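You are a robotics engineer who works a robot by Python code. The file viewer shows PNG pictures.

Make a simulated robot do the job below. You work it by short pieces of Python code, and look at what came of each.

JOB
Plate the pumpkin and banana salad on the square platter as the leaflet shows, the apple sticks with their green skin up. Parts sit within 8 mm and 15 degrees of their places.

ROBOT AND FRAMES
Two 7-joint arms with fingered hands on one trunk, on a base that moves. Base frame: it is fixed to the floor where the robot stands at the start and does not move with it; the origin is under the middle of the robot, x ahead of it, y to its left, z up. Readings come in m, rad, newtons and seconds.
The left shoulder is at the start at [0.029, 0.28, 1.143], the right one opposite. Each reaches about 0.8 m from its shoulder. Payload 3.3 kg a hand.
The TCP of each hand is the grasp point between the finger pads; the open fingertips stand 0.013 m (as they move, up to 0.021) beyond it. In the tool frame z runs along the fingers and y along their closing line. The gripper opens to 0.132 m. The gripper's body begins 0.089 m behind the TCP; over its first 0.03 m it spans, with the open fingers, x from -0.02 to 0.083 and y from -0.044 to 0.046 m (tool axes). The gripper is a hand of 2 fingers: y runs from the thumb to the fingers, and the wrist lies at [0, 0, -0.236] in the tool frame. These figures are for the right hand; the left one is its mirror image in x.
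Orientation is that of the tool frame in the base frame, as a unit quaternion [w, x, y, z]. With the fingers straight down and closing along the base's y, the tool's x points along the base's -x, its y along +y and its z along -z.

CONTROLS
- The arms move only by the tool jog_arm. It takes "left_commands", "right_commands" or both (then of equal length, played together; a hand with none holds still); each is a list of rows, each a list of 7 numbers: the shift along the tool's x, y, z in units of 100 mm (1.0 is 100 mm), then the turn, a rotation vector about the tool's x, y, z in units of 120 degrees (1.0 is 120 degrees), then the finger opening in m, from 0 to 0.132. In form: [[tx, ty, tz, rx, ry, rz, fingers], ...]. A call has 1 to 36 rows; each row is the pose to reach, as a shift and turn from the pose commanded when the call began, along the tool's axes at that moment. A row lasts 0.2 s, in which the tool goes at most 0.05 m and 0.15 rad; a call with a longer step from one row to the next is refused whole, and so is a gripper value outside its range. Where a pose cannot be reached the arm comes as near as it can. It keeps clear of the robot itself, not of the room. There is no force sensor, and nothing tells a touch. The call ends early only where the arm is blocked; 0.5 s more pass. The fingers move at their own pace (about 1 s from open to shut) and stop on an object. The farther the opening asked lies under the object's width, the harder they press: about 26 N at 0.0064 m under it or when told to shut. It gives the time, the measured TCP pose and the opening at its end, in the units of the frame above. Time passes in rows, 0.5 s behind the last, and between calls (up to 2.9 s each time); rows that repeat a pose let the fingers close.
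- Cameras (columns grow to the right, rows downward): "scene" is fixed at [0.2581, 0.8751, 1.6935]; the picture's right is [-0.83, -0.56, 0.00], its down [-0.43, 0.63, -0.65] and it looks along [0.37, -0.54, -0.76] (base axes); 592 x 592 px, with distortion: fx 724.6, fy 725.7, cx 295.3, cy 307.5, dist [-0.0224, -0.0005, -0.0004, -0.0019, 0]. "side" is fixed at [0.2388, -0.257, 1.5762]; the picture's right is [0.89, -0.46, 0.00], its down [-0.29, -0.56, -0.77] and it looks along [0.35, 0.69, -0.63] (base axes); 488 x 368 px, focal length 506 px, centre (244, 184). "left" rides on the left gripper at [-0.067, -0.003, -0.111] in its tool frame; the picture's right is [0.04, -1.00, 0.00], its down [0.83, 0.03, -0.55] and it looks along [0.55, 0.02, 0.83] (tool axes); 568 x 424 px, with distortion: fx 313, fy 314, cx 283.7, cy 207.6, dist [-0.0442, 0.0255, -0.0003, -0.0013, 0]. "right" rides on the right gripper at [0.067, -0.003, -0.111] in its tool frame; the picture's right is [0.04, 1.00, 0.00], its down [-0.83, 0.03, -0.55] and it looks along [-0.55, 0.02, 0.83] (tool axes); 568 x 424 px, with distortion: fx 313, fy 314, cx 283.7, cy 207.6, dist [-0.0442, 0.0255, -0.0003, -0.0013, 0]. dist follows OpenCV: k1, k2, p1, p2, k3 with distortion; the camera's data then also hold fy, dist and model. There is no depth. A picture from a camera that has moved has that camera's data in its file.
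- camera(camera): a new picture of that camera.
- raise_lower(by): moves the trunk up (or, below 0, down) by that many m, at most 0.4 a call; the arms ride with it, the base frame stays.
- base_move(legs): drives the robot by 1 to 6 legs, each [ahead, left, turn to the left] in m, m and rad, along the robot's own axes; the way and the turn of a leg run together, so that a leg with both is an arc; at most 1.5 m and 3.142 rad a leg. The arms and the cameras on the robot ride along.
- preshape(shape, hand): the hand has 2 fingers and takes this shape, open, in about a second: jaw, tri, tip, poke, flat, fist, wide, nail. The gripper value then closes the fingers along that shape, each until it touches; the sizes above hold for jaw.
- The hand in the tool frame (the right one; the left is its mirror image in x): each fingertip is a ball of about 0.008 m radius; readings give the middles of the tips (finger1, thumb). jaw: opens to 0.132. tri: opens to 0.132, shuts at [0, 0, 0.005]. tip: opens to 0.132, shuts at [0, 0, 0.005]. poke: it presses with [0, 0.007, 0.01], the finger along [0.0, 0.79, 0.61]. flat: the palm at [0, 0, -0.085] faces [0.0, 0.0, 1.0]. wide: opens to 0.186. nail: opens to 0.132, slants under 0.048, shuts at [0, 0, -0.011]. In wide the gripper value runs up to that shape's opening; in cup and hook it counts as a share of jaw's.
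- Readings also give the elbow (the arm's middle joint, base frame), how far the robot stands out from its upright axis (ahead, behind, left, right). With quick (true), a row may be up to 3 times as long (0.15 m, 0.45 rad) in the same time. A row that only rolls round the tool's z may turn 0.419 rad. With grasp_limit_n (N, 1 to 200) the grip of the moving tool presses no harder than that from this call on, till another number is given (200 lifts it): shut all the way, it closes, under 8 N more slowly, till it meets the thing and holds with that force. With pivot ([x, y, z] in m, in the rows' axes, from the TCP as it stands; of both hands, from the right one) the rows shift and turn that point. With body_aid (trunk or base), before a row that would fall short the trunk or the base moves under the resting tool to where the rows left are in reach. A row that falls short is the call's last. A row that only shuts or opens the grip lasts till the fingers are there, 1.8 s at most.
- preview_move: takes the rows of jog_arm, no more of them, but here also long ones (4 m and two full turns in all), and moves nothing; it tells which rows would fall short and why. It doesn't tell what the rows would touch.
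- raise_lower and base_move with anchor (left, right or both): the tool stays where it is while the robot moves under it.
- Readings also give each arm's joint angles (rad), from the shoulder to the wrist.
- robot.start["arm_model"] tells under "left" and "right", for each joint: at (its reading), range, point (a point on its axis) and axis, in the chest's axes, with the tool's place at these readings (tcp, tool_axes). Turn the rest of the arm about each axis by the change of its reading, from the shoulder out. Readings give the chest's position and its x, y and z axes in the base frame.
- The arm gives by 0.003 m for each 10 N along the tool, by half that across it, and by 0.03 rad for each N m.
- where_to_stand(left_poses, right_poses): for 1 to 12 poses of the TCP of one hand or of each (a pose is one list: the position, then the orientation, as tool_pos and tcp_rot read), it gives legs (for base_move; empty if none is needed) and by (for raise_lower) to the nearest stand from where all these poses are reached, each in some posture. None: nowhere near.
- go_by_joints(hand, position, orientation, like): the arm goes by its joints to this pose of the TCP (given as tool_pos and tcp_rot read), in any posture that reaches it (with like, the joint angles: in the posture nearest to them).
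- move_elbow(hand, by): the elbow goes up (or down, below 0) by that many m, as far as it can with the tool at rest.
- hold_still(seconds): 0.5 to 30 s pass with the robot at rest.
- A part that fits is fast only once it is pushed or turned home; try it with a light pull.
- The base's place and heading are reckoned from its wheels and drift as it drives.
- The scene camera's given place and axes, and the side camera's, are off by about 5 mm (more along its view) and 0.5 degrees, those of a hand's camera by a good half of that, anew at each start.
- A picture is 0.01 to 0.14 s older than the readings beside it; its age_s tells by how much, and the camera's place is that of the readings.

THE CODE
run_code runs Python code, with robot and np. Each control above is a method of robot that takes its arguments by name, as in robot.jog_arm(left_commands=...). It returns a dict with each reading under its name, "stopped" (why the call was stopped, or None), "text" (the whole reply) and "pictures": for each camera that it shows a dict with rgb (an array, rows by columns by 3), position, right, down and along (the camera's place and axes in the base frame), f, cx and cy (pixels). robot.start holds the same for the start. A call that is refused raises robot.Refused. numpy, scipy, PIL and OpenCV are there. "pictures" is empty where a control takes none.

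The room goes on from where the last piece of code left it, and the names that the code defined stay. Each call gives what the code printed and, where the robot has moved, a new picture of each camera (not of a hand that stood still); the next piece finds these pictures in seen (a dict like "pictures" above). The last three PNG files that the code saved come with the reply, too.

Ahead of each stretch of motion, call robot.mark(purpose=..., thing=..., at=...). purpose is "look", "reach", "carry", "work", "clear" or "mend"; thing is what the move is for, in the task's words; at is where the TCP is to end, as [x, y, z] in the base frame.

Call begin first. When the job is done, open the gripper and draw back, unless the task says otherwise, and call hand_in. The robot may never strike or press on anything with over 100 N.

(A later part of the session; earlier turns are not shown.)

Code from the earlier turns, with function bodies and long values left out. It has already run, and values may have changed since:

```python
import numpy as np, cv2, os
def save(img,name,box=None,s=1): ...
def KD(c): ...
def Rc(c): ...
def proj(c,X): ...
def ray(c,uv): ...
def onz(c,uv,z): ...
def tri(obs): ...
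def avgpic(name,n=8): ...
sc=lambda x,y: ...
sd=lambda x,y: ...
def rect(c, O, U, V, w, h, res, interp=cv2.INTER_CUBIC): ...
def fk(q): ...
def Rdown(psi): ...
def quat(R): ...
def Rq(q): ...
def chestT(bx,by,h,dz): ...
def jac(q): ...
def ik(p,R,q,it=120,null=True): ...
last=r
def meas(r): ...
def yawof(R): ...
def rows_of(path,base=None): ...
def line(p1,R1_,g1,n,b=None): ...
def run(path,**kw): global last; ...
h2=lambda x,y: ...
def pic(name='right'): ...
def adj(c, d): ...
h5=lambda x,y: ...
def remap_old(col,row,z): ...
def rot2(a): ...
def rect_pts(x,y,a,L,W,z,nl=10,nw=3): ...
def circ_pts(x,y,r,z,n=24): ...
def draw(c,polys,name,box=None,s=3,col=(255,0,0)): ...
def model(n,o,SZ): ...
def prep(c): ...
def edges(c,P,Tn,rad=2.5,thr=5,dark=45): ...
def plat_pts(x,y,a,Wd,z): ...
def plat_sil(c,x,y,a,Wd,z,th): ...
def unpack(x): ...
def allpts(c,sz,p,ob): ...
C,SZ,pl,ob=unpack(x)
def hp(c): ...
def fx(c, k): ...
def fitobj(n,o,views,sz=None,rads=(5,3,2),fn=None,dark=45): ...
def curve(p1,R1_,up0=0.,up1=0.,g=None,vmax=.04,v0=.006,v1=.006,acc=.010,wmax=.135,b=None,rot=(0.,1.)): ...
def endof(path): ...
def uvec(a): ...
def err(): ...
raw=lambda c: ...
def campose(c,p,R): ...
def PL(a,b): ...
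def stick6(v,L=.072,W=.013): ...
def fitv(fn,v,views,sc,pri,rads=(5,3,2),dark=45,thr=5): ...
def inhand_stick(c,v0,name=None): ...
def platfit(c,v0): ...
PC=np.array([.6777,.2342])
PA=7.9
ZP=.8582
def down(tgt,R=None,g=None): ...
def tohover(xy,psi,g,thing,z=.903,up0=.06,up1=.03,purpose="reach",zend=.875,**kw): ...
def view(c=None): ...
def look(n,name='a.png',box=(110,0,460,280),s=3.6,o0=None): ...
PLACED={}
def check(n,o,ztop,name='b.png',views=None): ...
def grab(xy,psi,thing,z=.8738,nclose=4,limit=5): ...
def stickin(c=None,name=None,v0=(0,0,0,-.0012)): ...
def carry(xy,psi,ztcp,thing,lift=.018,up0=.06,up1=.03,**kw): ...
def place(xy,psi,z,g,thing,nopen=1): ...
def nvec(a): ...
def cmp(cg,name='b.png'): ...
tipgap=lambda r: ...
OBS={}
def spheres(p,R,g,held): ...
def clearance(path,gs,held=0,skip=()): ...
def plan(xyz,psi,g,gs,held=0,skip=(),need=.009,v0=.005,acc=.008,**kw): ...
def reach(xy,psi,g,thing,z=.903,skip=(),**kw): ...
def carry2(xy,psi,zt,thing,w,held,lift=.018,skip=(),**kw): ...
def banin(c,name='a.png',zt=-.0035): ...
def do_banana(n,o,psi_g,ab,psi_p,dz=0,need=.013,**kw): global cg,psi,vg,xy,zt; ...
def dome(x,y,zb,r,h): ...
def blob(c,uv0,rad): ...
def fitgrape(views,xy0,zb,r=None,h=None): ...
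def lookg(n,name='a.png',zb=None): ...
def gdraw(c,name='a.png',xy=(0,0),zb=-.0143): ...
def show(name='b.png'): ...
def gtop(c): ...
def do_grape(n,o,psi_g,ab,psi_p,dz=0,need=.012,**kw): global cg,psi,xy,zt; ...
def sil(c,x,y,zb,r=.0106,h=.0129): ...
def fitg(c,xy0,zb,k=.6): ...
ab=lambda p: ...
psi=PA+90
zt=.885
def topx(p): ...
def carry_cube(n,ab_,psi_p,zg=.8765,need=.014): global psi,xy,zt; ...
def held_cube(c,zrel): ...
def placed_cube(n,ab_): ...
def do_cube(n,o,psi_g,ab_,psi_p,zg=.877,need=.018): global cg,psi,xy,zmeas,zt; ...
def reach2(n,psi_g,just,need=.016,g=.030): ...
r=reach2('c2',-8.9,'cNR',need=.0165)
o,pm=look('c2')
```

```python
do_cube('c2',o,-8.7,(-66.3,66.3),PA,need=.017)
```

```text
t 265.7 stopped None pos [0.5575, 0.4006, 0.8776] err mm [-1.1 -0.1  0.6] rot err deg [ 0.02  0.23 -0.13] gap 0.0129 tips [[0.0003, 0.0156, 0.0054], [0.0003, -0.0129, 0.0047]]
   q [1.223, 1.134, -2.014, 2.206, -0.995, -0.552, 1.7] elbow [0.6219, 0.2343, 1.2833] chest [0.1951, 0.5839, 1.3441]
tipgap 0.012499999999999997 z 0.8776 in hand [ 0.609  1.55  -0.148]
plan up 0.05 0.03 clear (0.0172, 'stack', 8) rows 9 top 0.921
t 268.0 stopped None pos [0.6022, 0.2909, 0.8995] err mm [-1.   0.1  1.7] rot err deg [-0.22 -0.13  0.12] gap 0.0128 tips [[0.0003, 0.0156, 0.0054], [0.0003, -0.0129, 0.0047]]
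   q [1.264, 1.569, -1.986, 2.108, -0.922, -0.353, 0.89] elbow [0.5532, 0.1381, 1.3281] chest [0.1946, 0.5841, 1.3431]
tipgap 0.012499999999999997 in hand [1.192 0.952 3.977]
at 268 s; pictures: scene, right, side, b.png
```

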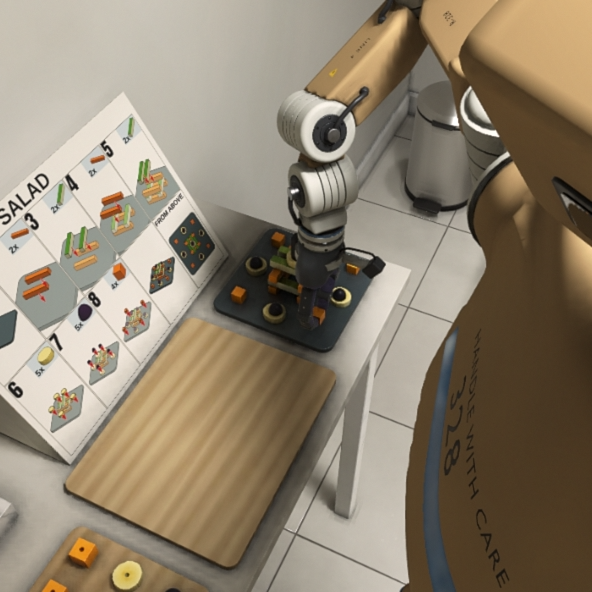

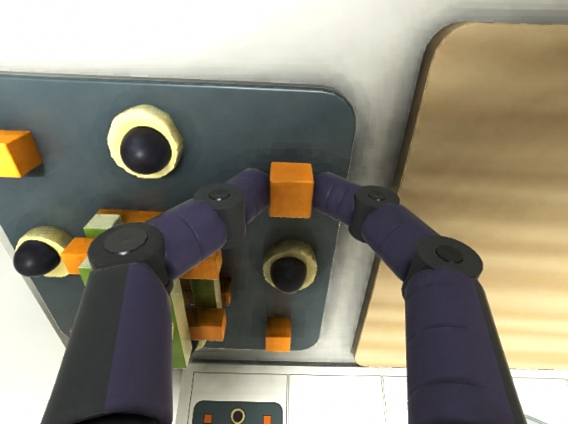

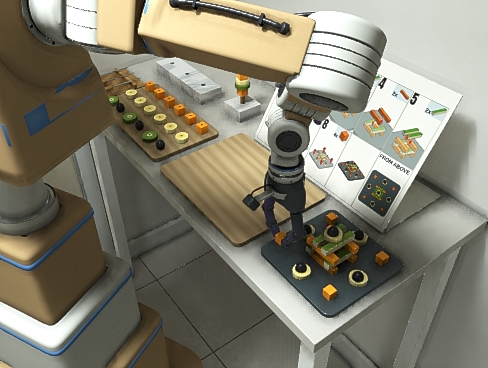

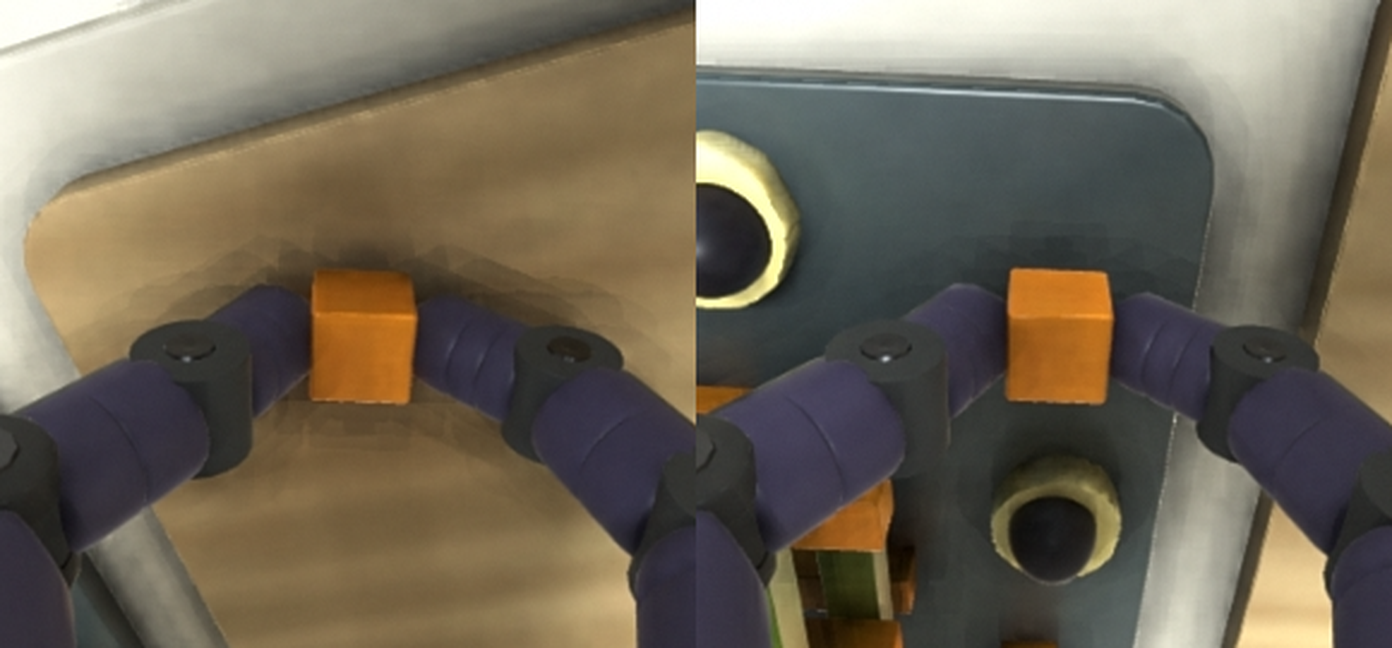

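```python
c1_,c2_=place(PL(-66.3,65.2),psi,zt-.001,0.030,"pumpkin cube")
OBS['cNL']=(*PL(-66.3,66.3),.012,ZP+.017)
placed_cube('c2',(-66.3,66.3)); print('tipgap',tipgap(last))
```

```text
t 269.0 stopped None pos [0.601, 0.2901, 0.8758] err mm [-2.1  0.4  1. ] rot err deg [-0.23 -0.02 -0.22] gap 0.0128 tips [[0.0003, 0.0156, 0.0054], [0.0003, -0.0129, 0.0047]]
   q [1.201, 1.518, -2.026, 2.042, -0.808, -0.363, 0.853] elbow [0.5613, 0.1457, 1.3191] chest [0.1945, 0.584, 1.3431]
t 270.0 stopped None pos [0.601, 0.2901, 0.8761] err mm [-2.1  0.4  1.3] rot err deg [-0.23 -0.02 -0.22] gap 0.0288 tips [[0.0002, 0.0233, 0.005], [0.0006, -0.0243, 0.0049]]
   q [1.201, 1.52, -2.026, 2.044, -0.808, -0.365, 0.852] elbow [0.5613, 0.1457, 1.3191] chest [0.1945, 0.584, 1.3431]
c2 on platter [-65.9  66.8] 1.2 [6] 0.03854887912697471
tipgap 0.0316
at 270 s; pictures: scene, right, side, c.png
```

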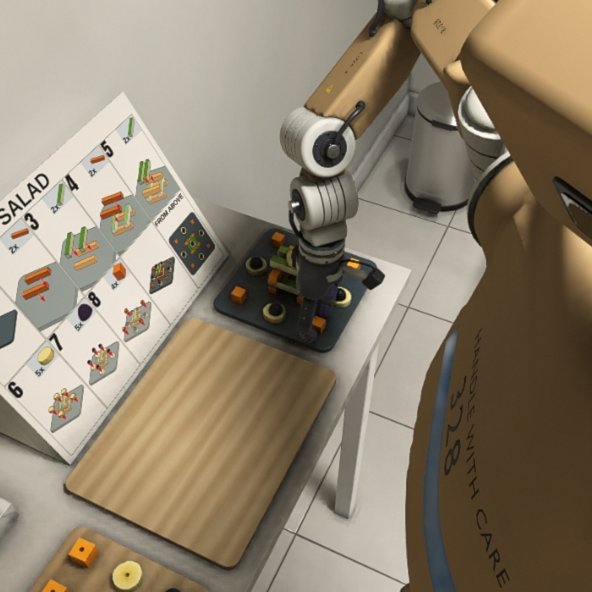

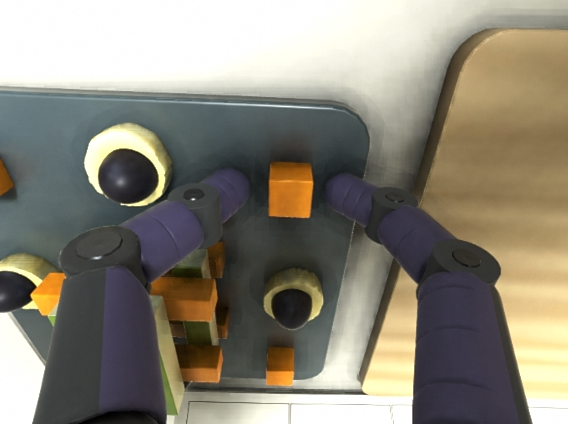

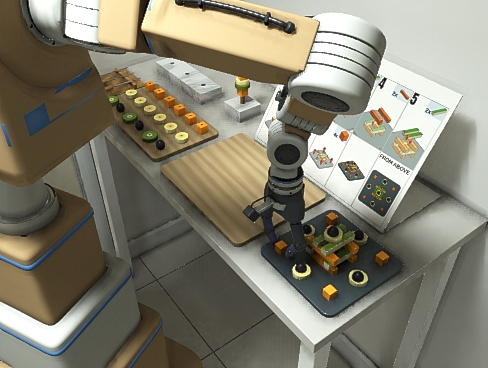

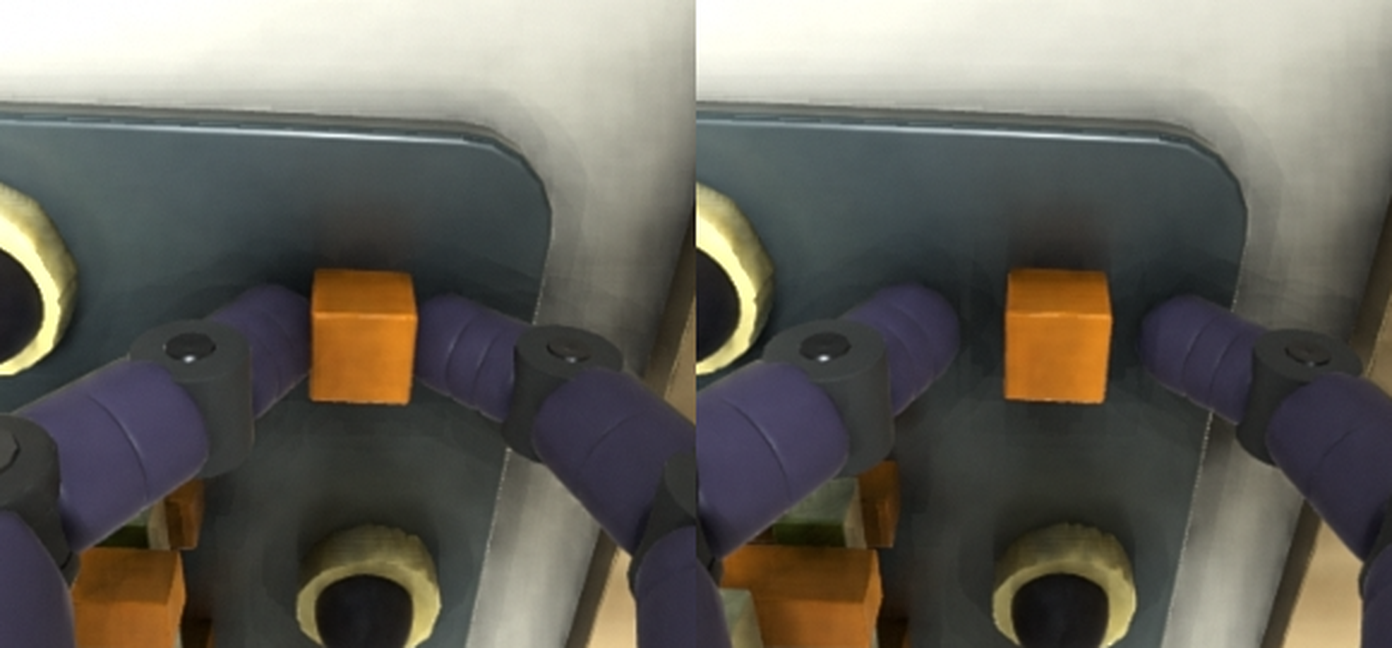

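```python
tgt=np.array([.555,.25,1.055])
path=curve(tgt,Rdown(PA),up0=.11,up1=0.,g=.030,v0=.005,acc=.008)
path=[(p,R,.030 if p[2]<.965 else .12) for p,R,_ in path]
for p,R,g in path: print(p.round(3),g)
print(clearance(path,[.03,.03],0,()))
hi=[q for q in path if q[2]>.1]
X,r_=spheres(hi[0][0],hi[0][1],.12,0); print('lowest point when opening',(X[:,2]-r_).min())
pv=robot.preview_move(right_commands=rows_of(path)); print(pv['text'][:200])
assert 'every row is in reach' in pv['text'] and clearance(path,[.03,.03],0,())[0]>.008
robot.mark(purpose="clear",thing="pumpkin and banana salad",at=[float(v) for v in tgt])
r=run(path)
show()
```

```text
[0.603 0.29  0.883] 0.03
[0.603 0.29  0.899] 0.03
[0.602 0.289 0.922] 0.03
[0.598 0.286 0.952] 0.03
[0.589 0.278 0.987] 0.12
[0.578 0.269 1.014] 0.12
[0.567 0.26  1.034] 0.12
[0.56  0.254 1.048] 0.12
[0.555 0.25  1.055] 0.12
(0.0304, 'stack', 3)
lowest point when opening 0.9730506241740319
right hand would fall short: row 8, 9 (row 8: joint 4, 5 at its end (1 is at the shoulder); short by 0.01 m and 0.0 rad; the last pose is in reach with the trunk moved by 0.05 m; with body_aid the rob
Traceback (most recent call last):
  File "code90", line 9, in <module>
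    assert 'every row is in reach' in pv['text'] and clearance(path,[.03,.03],0,())[0]>.008
           ^^^^^^^^^^^^^^^^^^^^^^^^^^^^^^^^^^^^^^^^^^^^^^^^^^^^^^^^^^^^^^^^^^^^^^^^^^^^^^^^
AssertionError
at 270 s; pictures: scene, side
```

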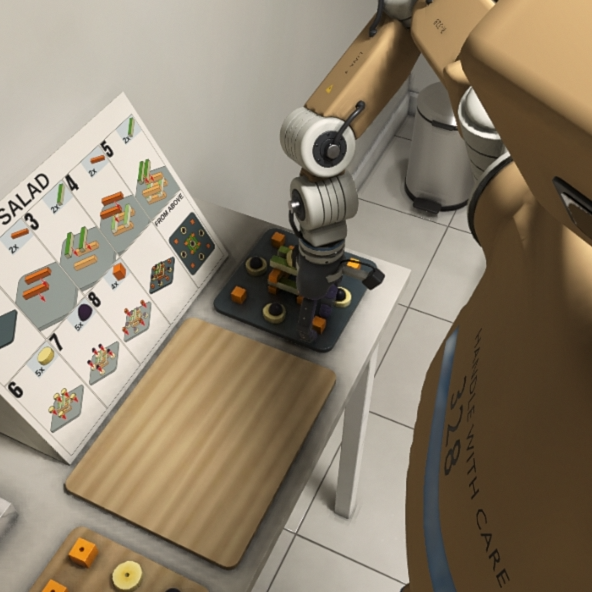

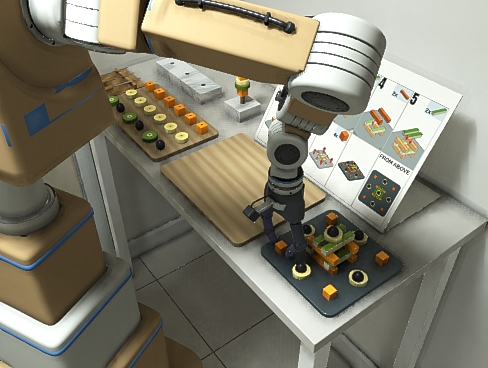

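```python
for tgt in ([.555,.22,1.04],[.56,.22,1.025],[.57,.22,1.02],[.57,.24,1.01]):
    path=curve(tgt,Rdown(PA),up0=.11,up1=0.,g=.030,v0=.005,acc=.008)
    path=[(p,R,.030 if i<5 else .12) for i,(p,R,_) in enumerate(path)]
    pv=robot.preview_move(right_commands=rows_of(path)); cl=clearance(path,[.03,.03],0,())
    print(tgt,cl,pv['text'][:120],[round(p[2],3) for p,_,_ in path])
    if 'every row is in reach' in pv['text'] and cl[0]>.012 and path[4][0][2]>.965: break
else: raise Exception('none')
robot.mark(purpose="clear",thing="pumpkin and banana salad",at=[float(v) for v in tgt])
r=run(path)
show()
```

```text
[0.555, 0.22, 1.04] (0.026, 'stack', 3) every row is in reach
right fingertips at the last pose, as now bent (base frame): [[0.551, 0.242, 1.035], [0.557, 0.196 [np.float64(0.883), np.float64(0.899), np.float64(0.922), np.float64(0.952), np.float64(0.984), np.float64(1.008), np.float64(1.024), np.float64(1.035), np.float64(1.04)]
t 272.2 stopped None pos [0.5551, 0.2189, 1.0415] err mm [ 0.1 -1.1  1.5] rot err deg [-0.22 -0.13  0.01] gap 0.1191 tips [[0.0005, 0.0675, 0.0053], [0.0002, -0.0677, 0.0049]]
   q [1.203, 2.138, -1.386, 2.47, -1.335, 0.016, 0.82] elbow [0.4166, 0.0793, 1.3934] chest [0.1934, 0.5829, 1.3421]
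at 272 s; pictures: scene, right, side, b.png
```

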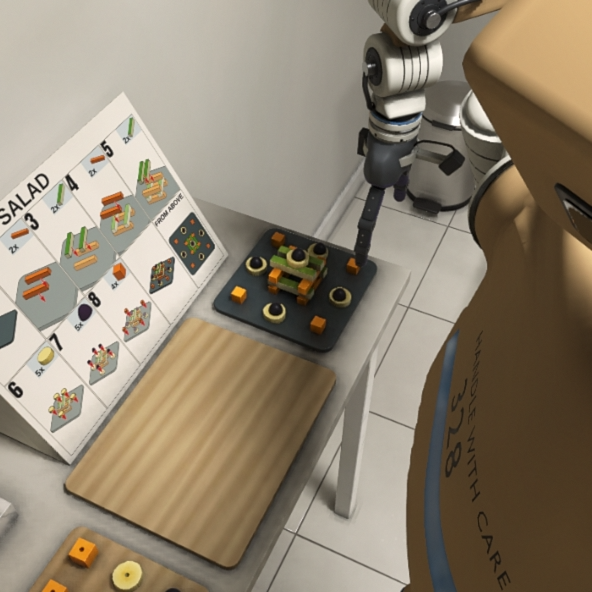

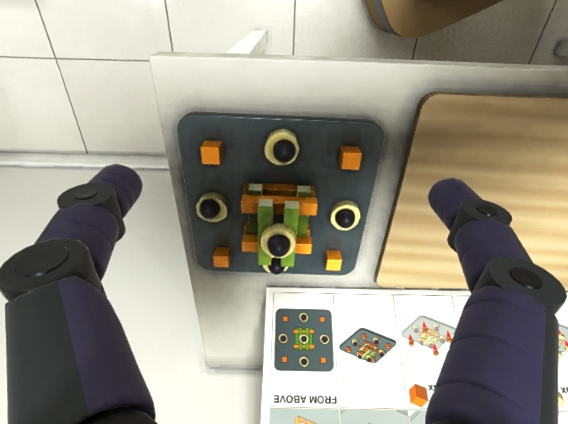

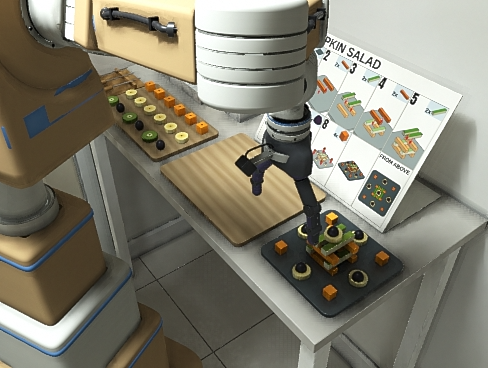

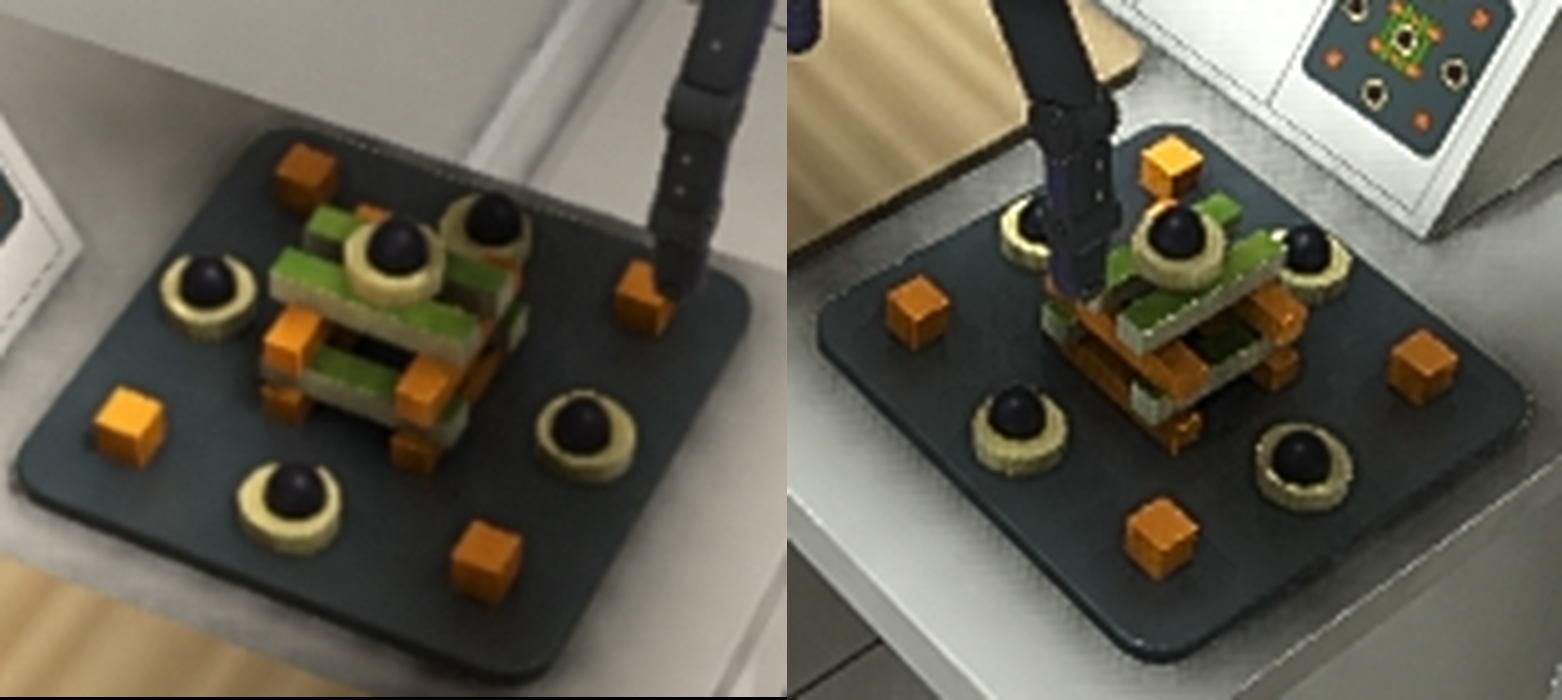

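```python
c,pm,R=view()
for k,v in PLACED.items(): print(k,(rot2(-PA)@(v[:2]-PC)*1e3).round(1),round((v[2]-PA+90)%180-90,1),round((v[3]-ZP)*1e3,1))
polys=[]
for a_,b_ in [(66.3,66.3),(66.3,-66.3),(-66.3,66.3),(-66.3,-66.3)]:
    sz=dict(SZ,zc=ZP+.017); polys.append(model('c1',np.r_[PL(a_,b_),PA],sz)[0])
    o_,n_,m=fitobj('c1',np.r_[PL(a_,b_),PA],[(c,1.)],sz,dark=0); print('cube',(a_,b_),(rot2(-PA)@(o_[:2]-PC)*1e3).round(1),round(o_[2]-PA,1),n_)
for a_,b_,z in [(72.3,0,.011),(-72.3,0,.011),(0,72.3,.011),(0,-72.3,.011),(0,0,.063)]:
    polys.append(circ_pts(*PL(a_,b_),.0163,ZP+z,48)[0]); polys.append(sil(c,*PL(a_,b_),ZP+z)[0])
    for nm,cam in (('hand',c),('side',fx(pic('side'),'D'))):
        try:
            v,P,n_,m=fitg(cam,PL(a_,b_),ZP+z,1. if nm=='hand' else .6); print('grape',nm,(a_,b_),(rot2(-PA)@(v-PC)*1e3).round(1),n_)
        except Exception as e: print(nm,e)
for k,v in PLACED.items():
    if k[0] in 'PA': polys.append(model(k,v[:3],dict(SZ,zs=v[3]))[0])
c2=dict(c); c2['rgb']=(255*(c['rgb']/255.)**.75).astype(np.uint8)
draw(c2,polys,'a.png',(165,100,400,290),6)
save(c['rgb'][::-1,::-1].copy(),'d.png',(568-400,424-385,568-165,424-100),4)
```

```text
P1 [26.   0.6] 89.3 13.0
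P4 [-23.2   1.1] 89.7 13.0
A4 [  0.7 -22.5] 0.4 26.0
A1 [ 0.3 25.5] 0.1 26.0
P3 [24.9  0.9] -89.9 39.0
P2 [-24.1   1.6] -89.5 39.0
A2 [  1.5 -10.9] -0.0 52.0
A3 [ 2.6 12.7] -0.6 52.0
b1 [ 2.8 73.8] -7.9 11.0
b3 [  1.4 -71.1] -7.9 11.0
b2 [-71.7   1.1] -7.9 11.0
b4 [73.2 -0.1] -7.9 11.0
b5 [0.1 1.9] -7.9 63.0
c3 [ 67.6 -66. ] -0.2 17.0
c4 [66.6 66.3] 1.8 17.0
c1 [-65.3 -66.1] 1.5 17.0
c2 [-65.9  66.8] 1.2 17.0
cube (66.3, 66.3) [67.6 66.9] 0.0 [12]
cube (66.3, -66.3) [ 68.5 -66. ] 1.1 [12]
cube (-66.3, 66.3) [-65.7  66.1] 0.8 [12]
cube (-66.3, -66.3) [-65.1 -67.1] -0.0 [12]
grape hand (72.3, 0) [75.  -0.5] [21]
grape side (72.3, 0) [73.5  1.8] [23]
grape hand (-72.3, 0) [-71.    2.1] [28]
grape side (-72.3, 0) [-71.2   4.4] [20]
grape hand (0, 72.3) [ 2.4 71. ] [28]
grape side (0, 72.3) [ 2.2 73. ] [14]
grape hand (0, -72.3) [ -2.6 -73.8] [28]
grape side (0, -72.3) [ -3.  -70.9] [28]
grape hand (0, 0) [-0.3  0.6] [27]
grape side (0, 0) [-1.3  2.7] [27]
at 272 s; pictures: a.png, d.png
```

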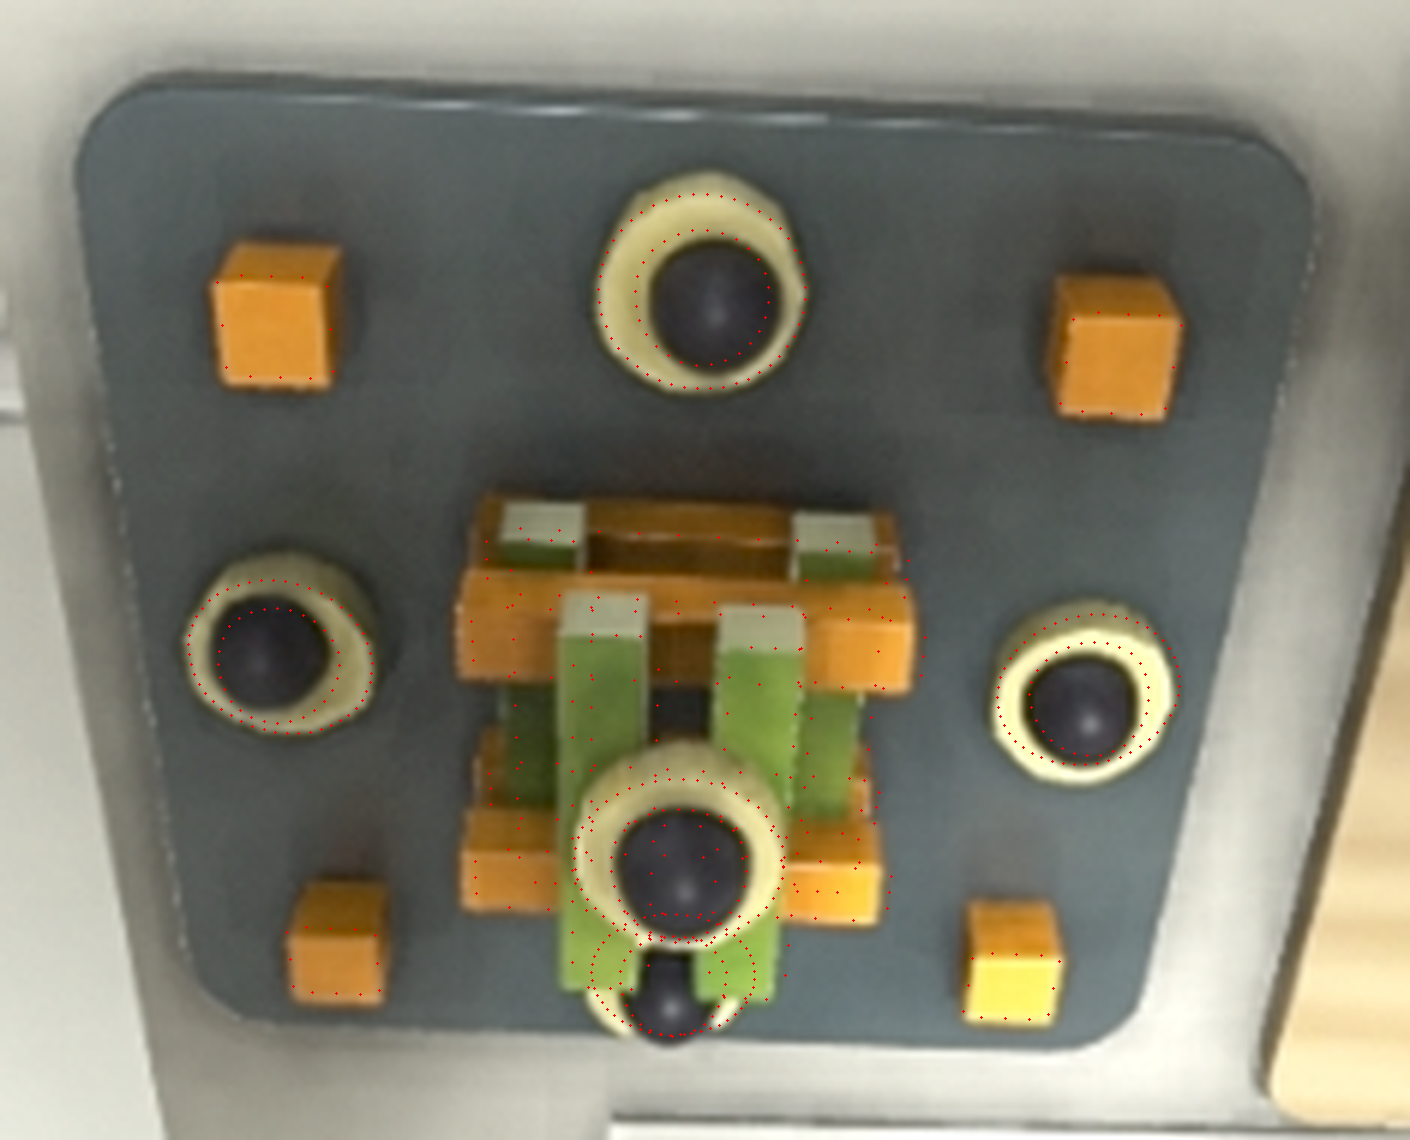

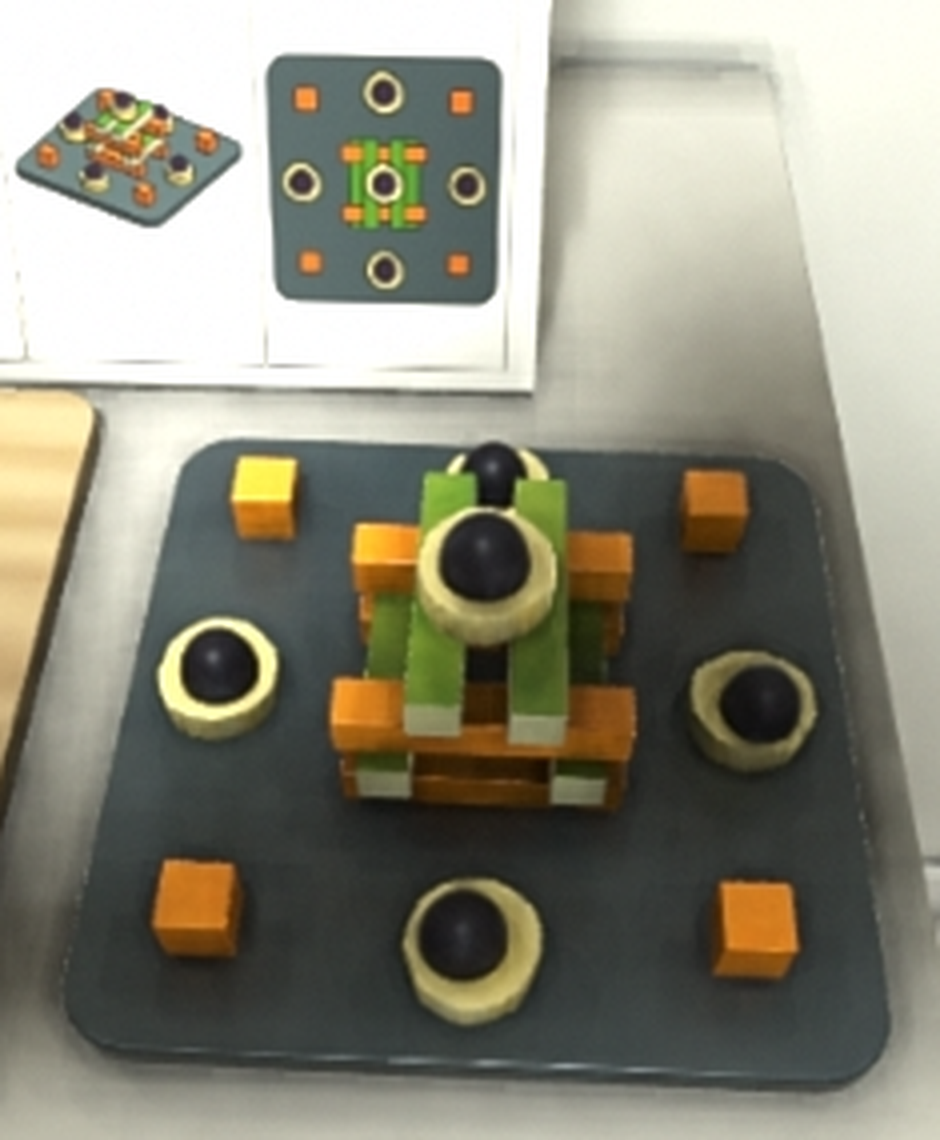

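Request:
hand_in()

```text
Handed in.
```

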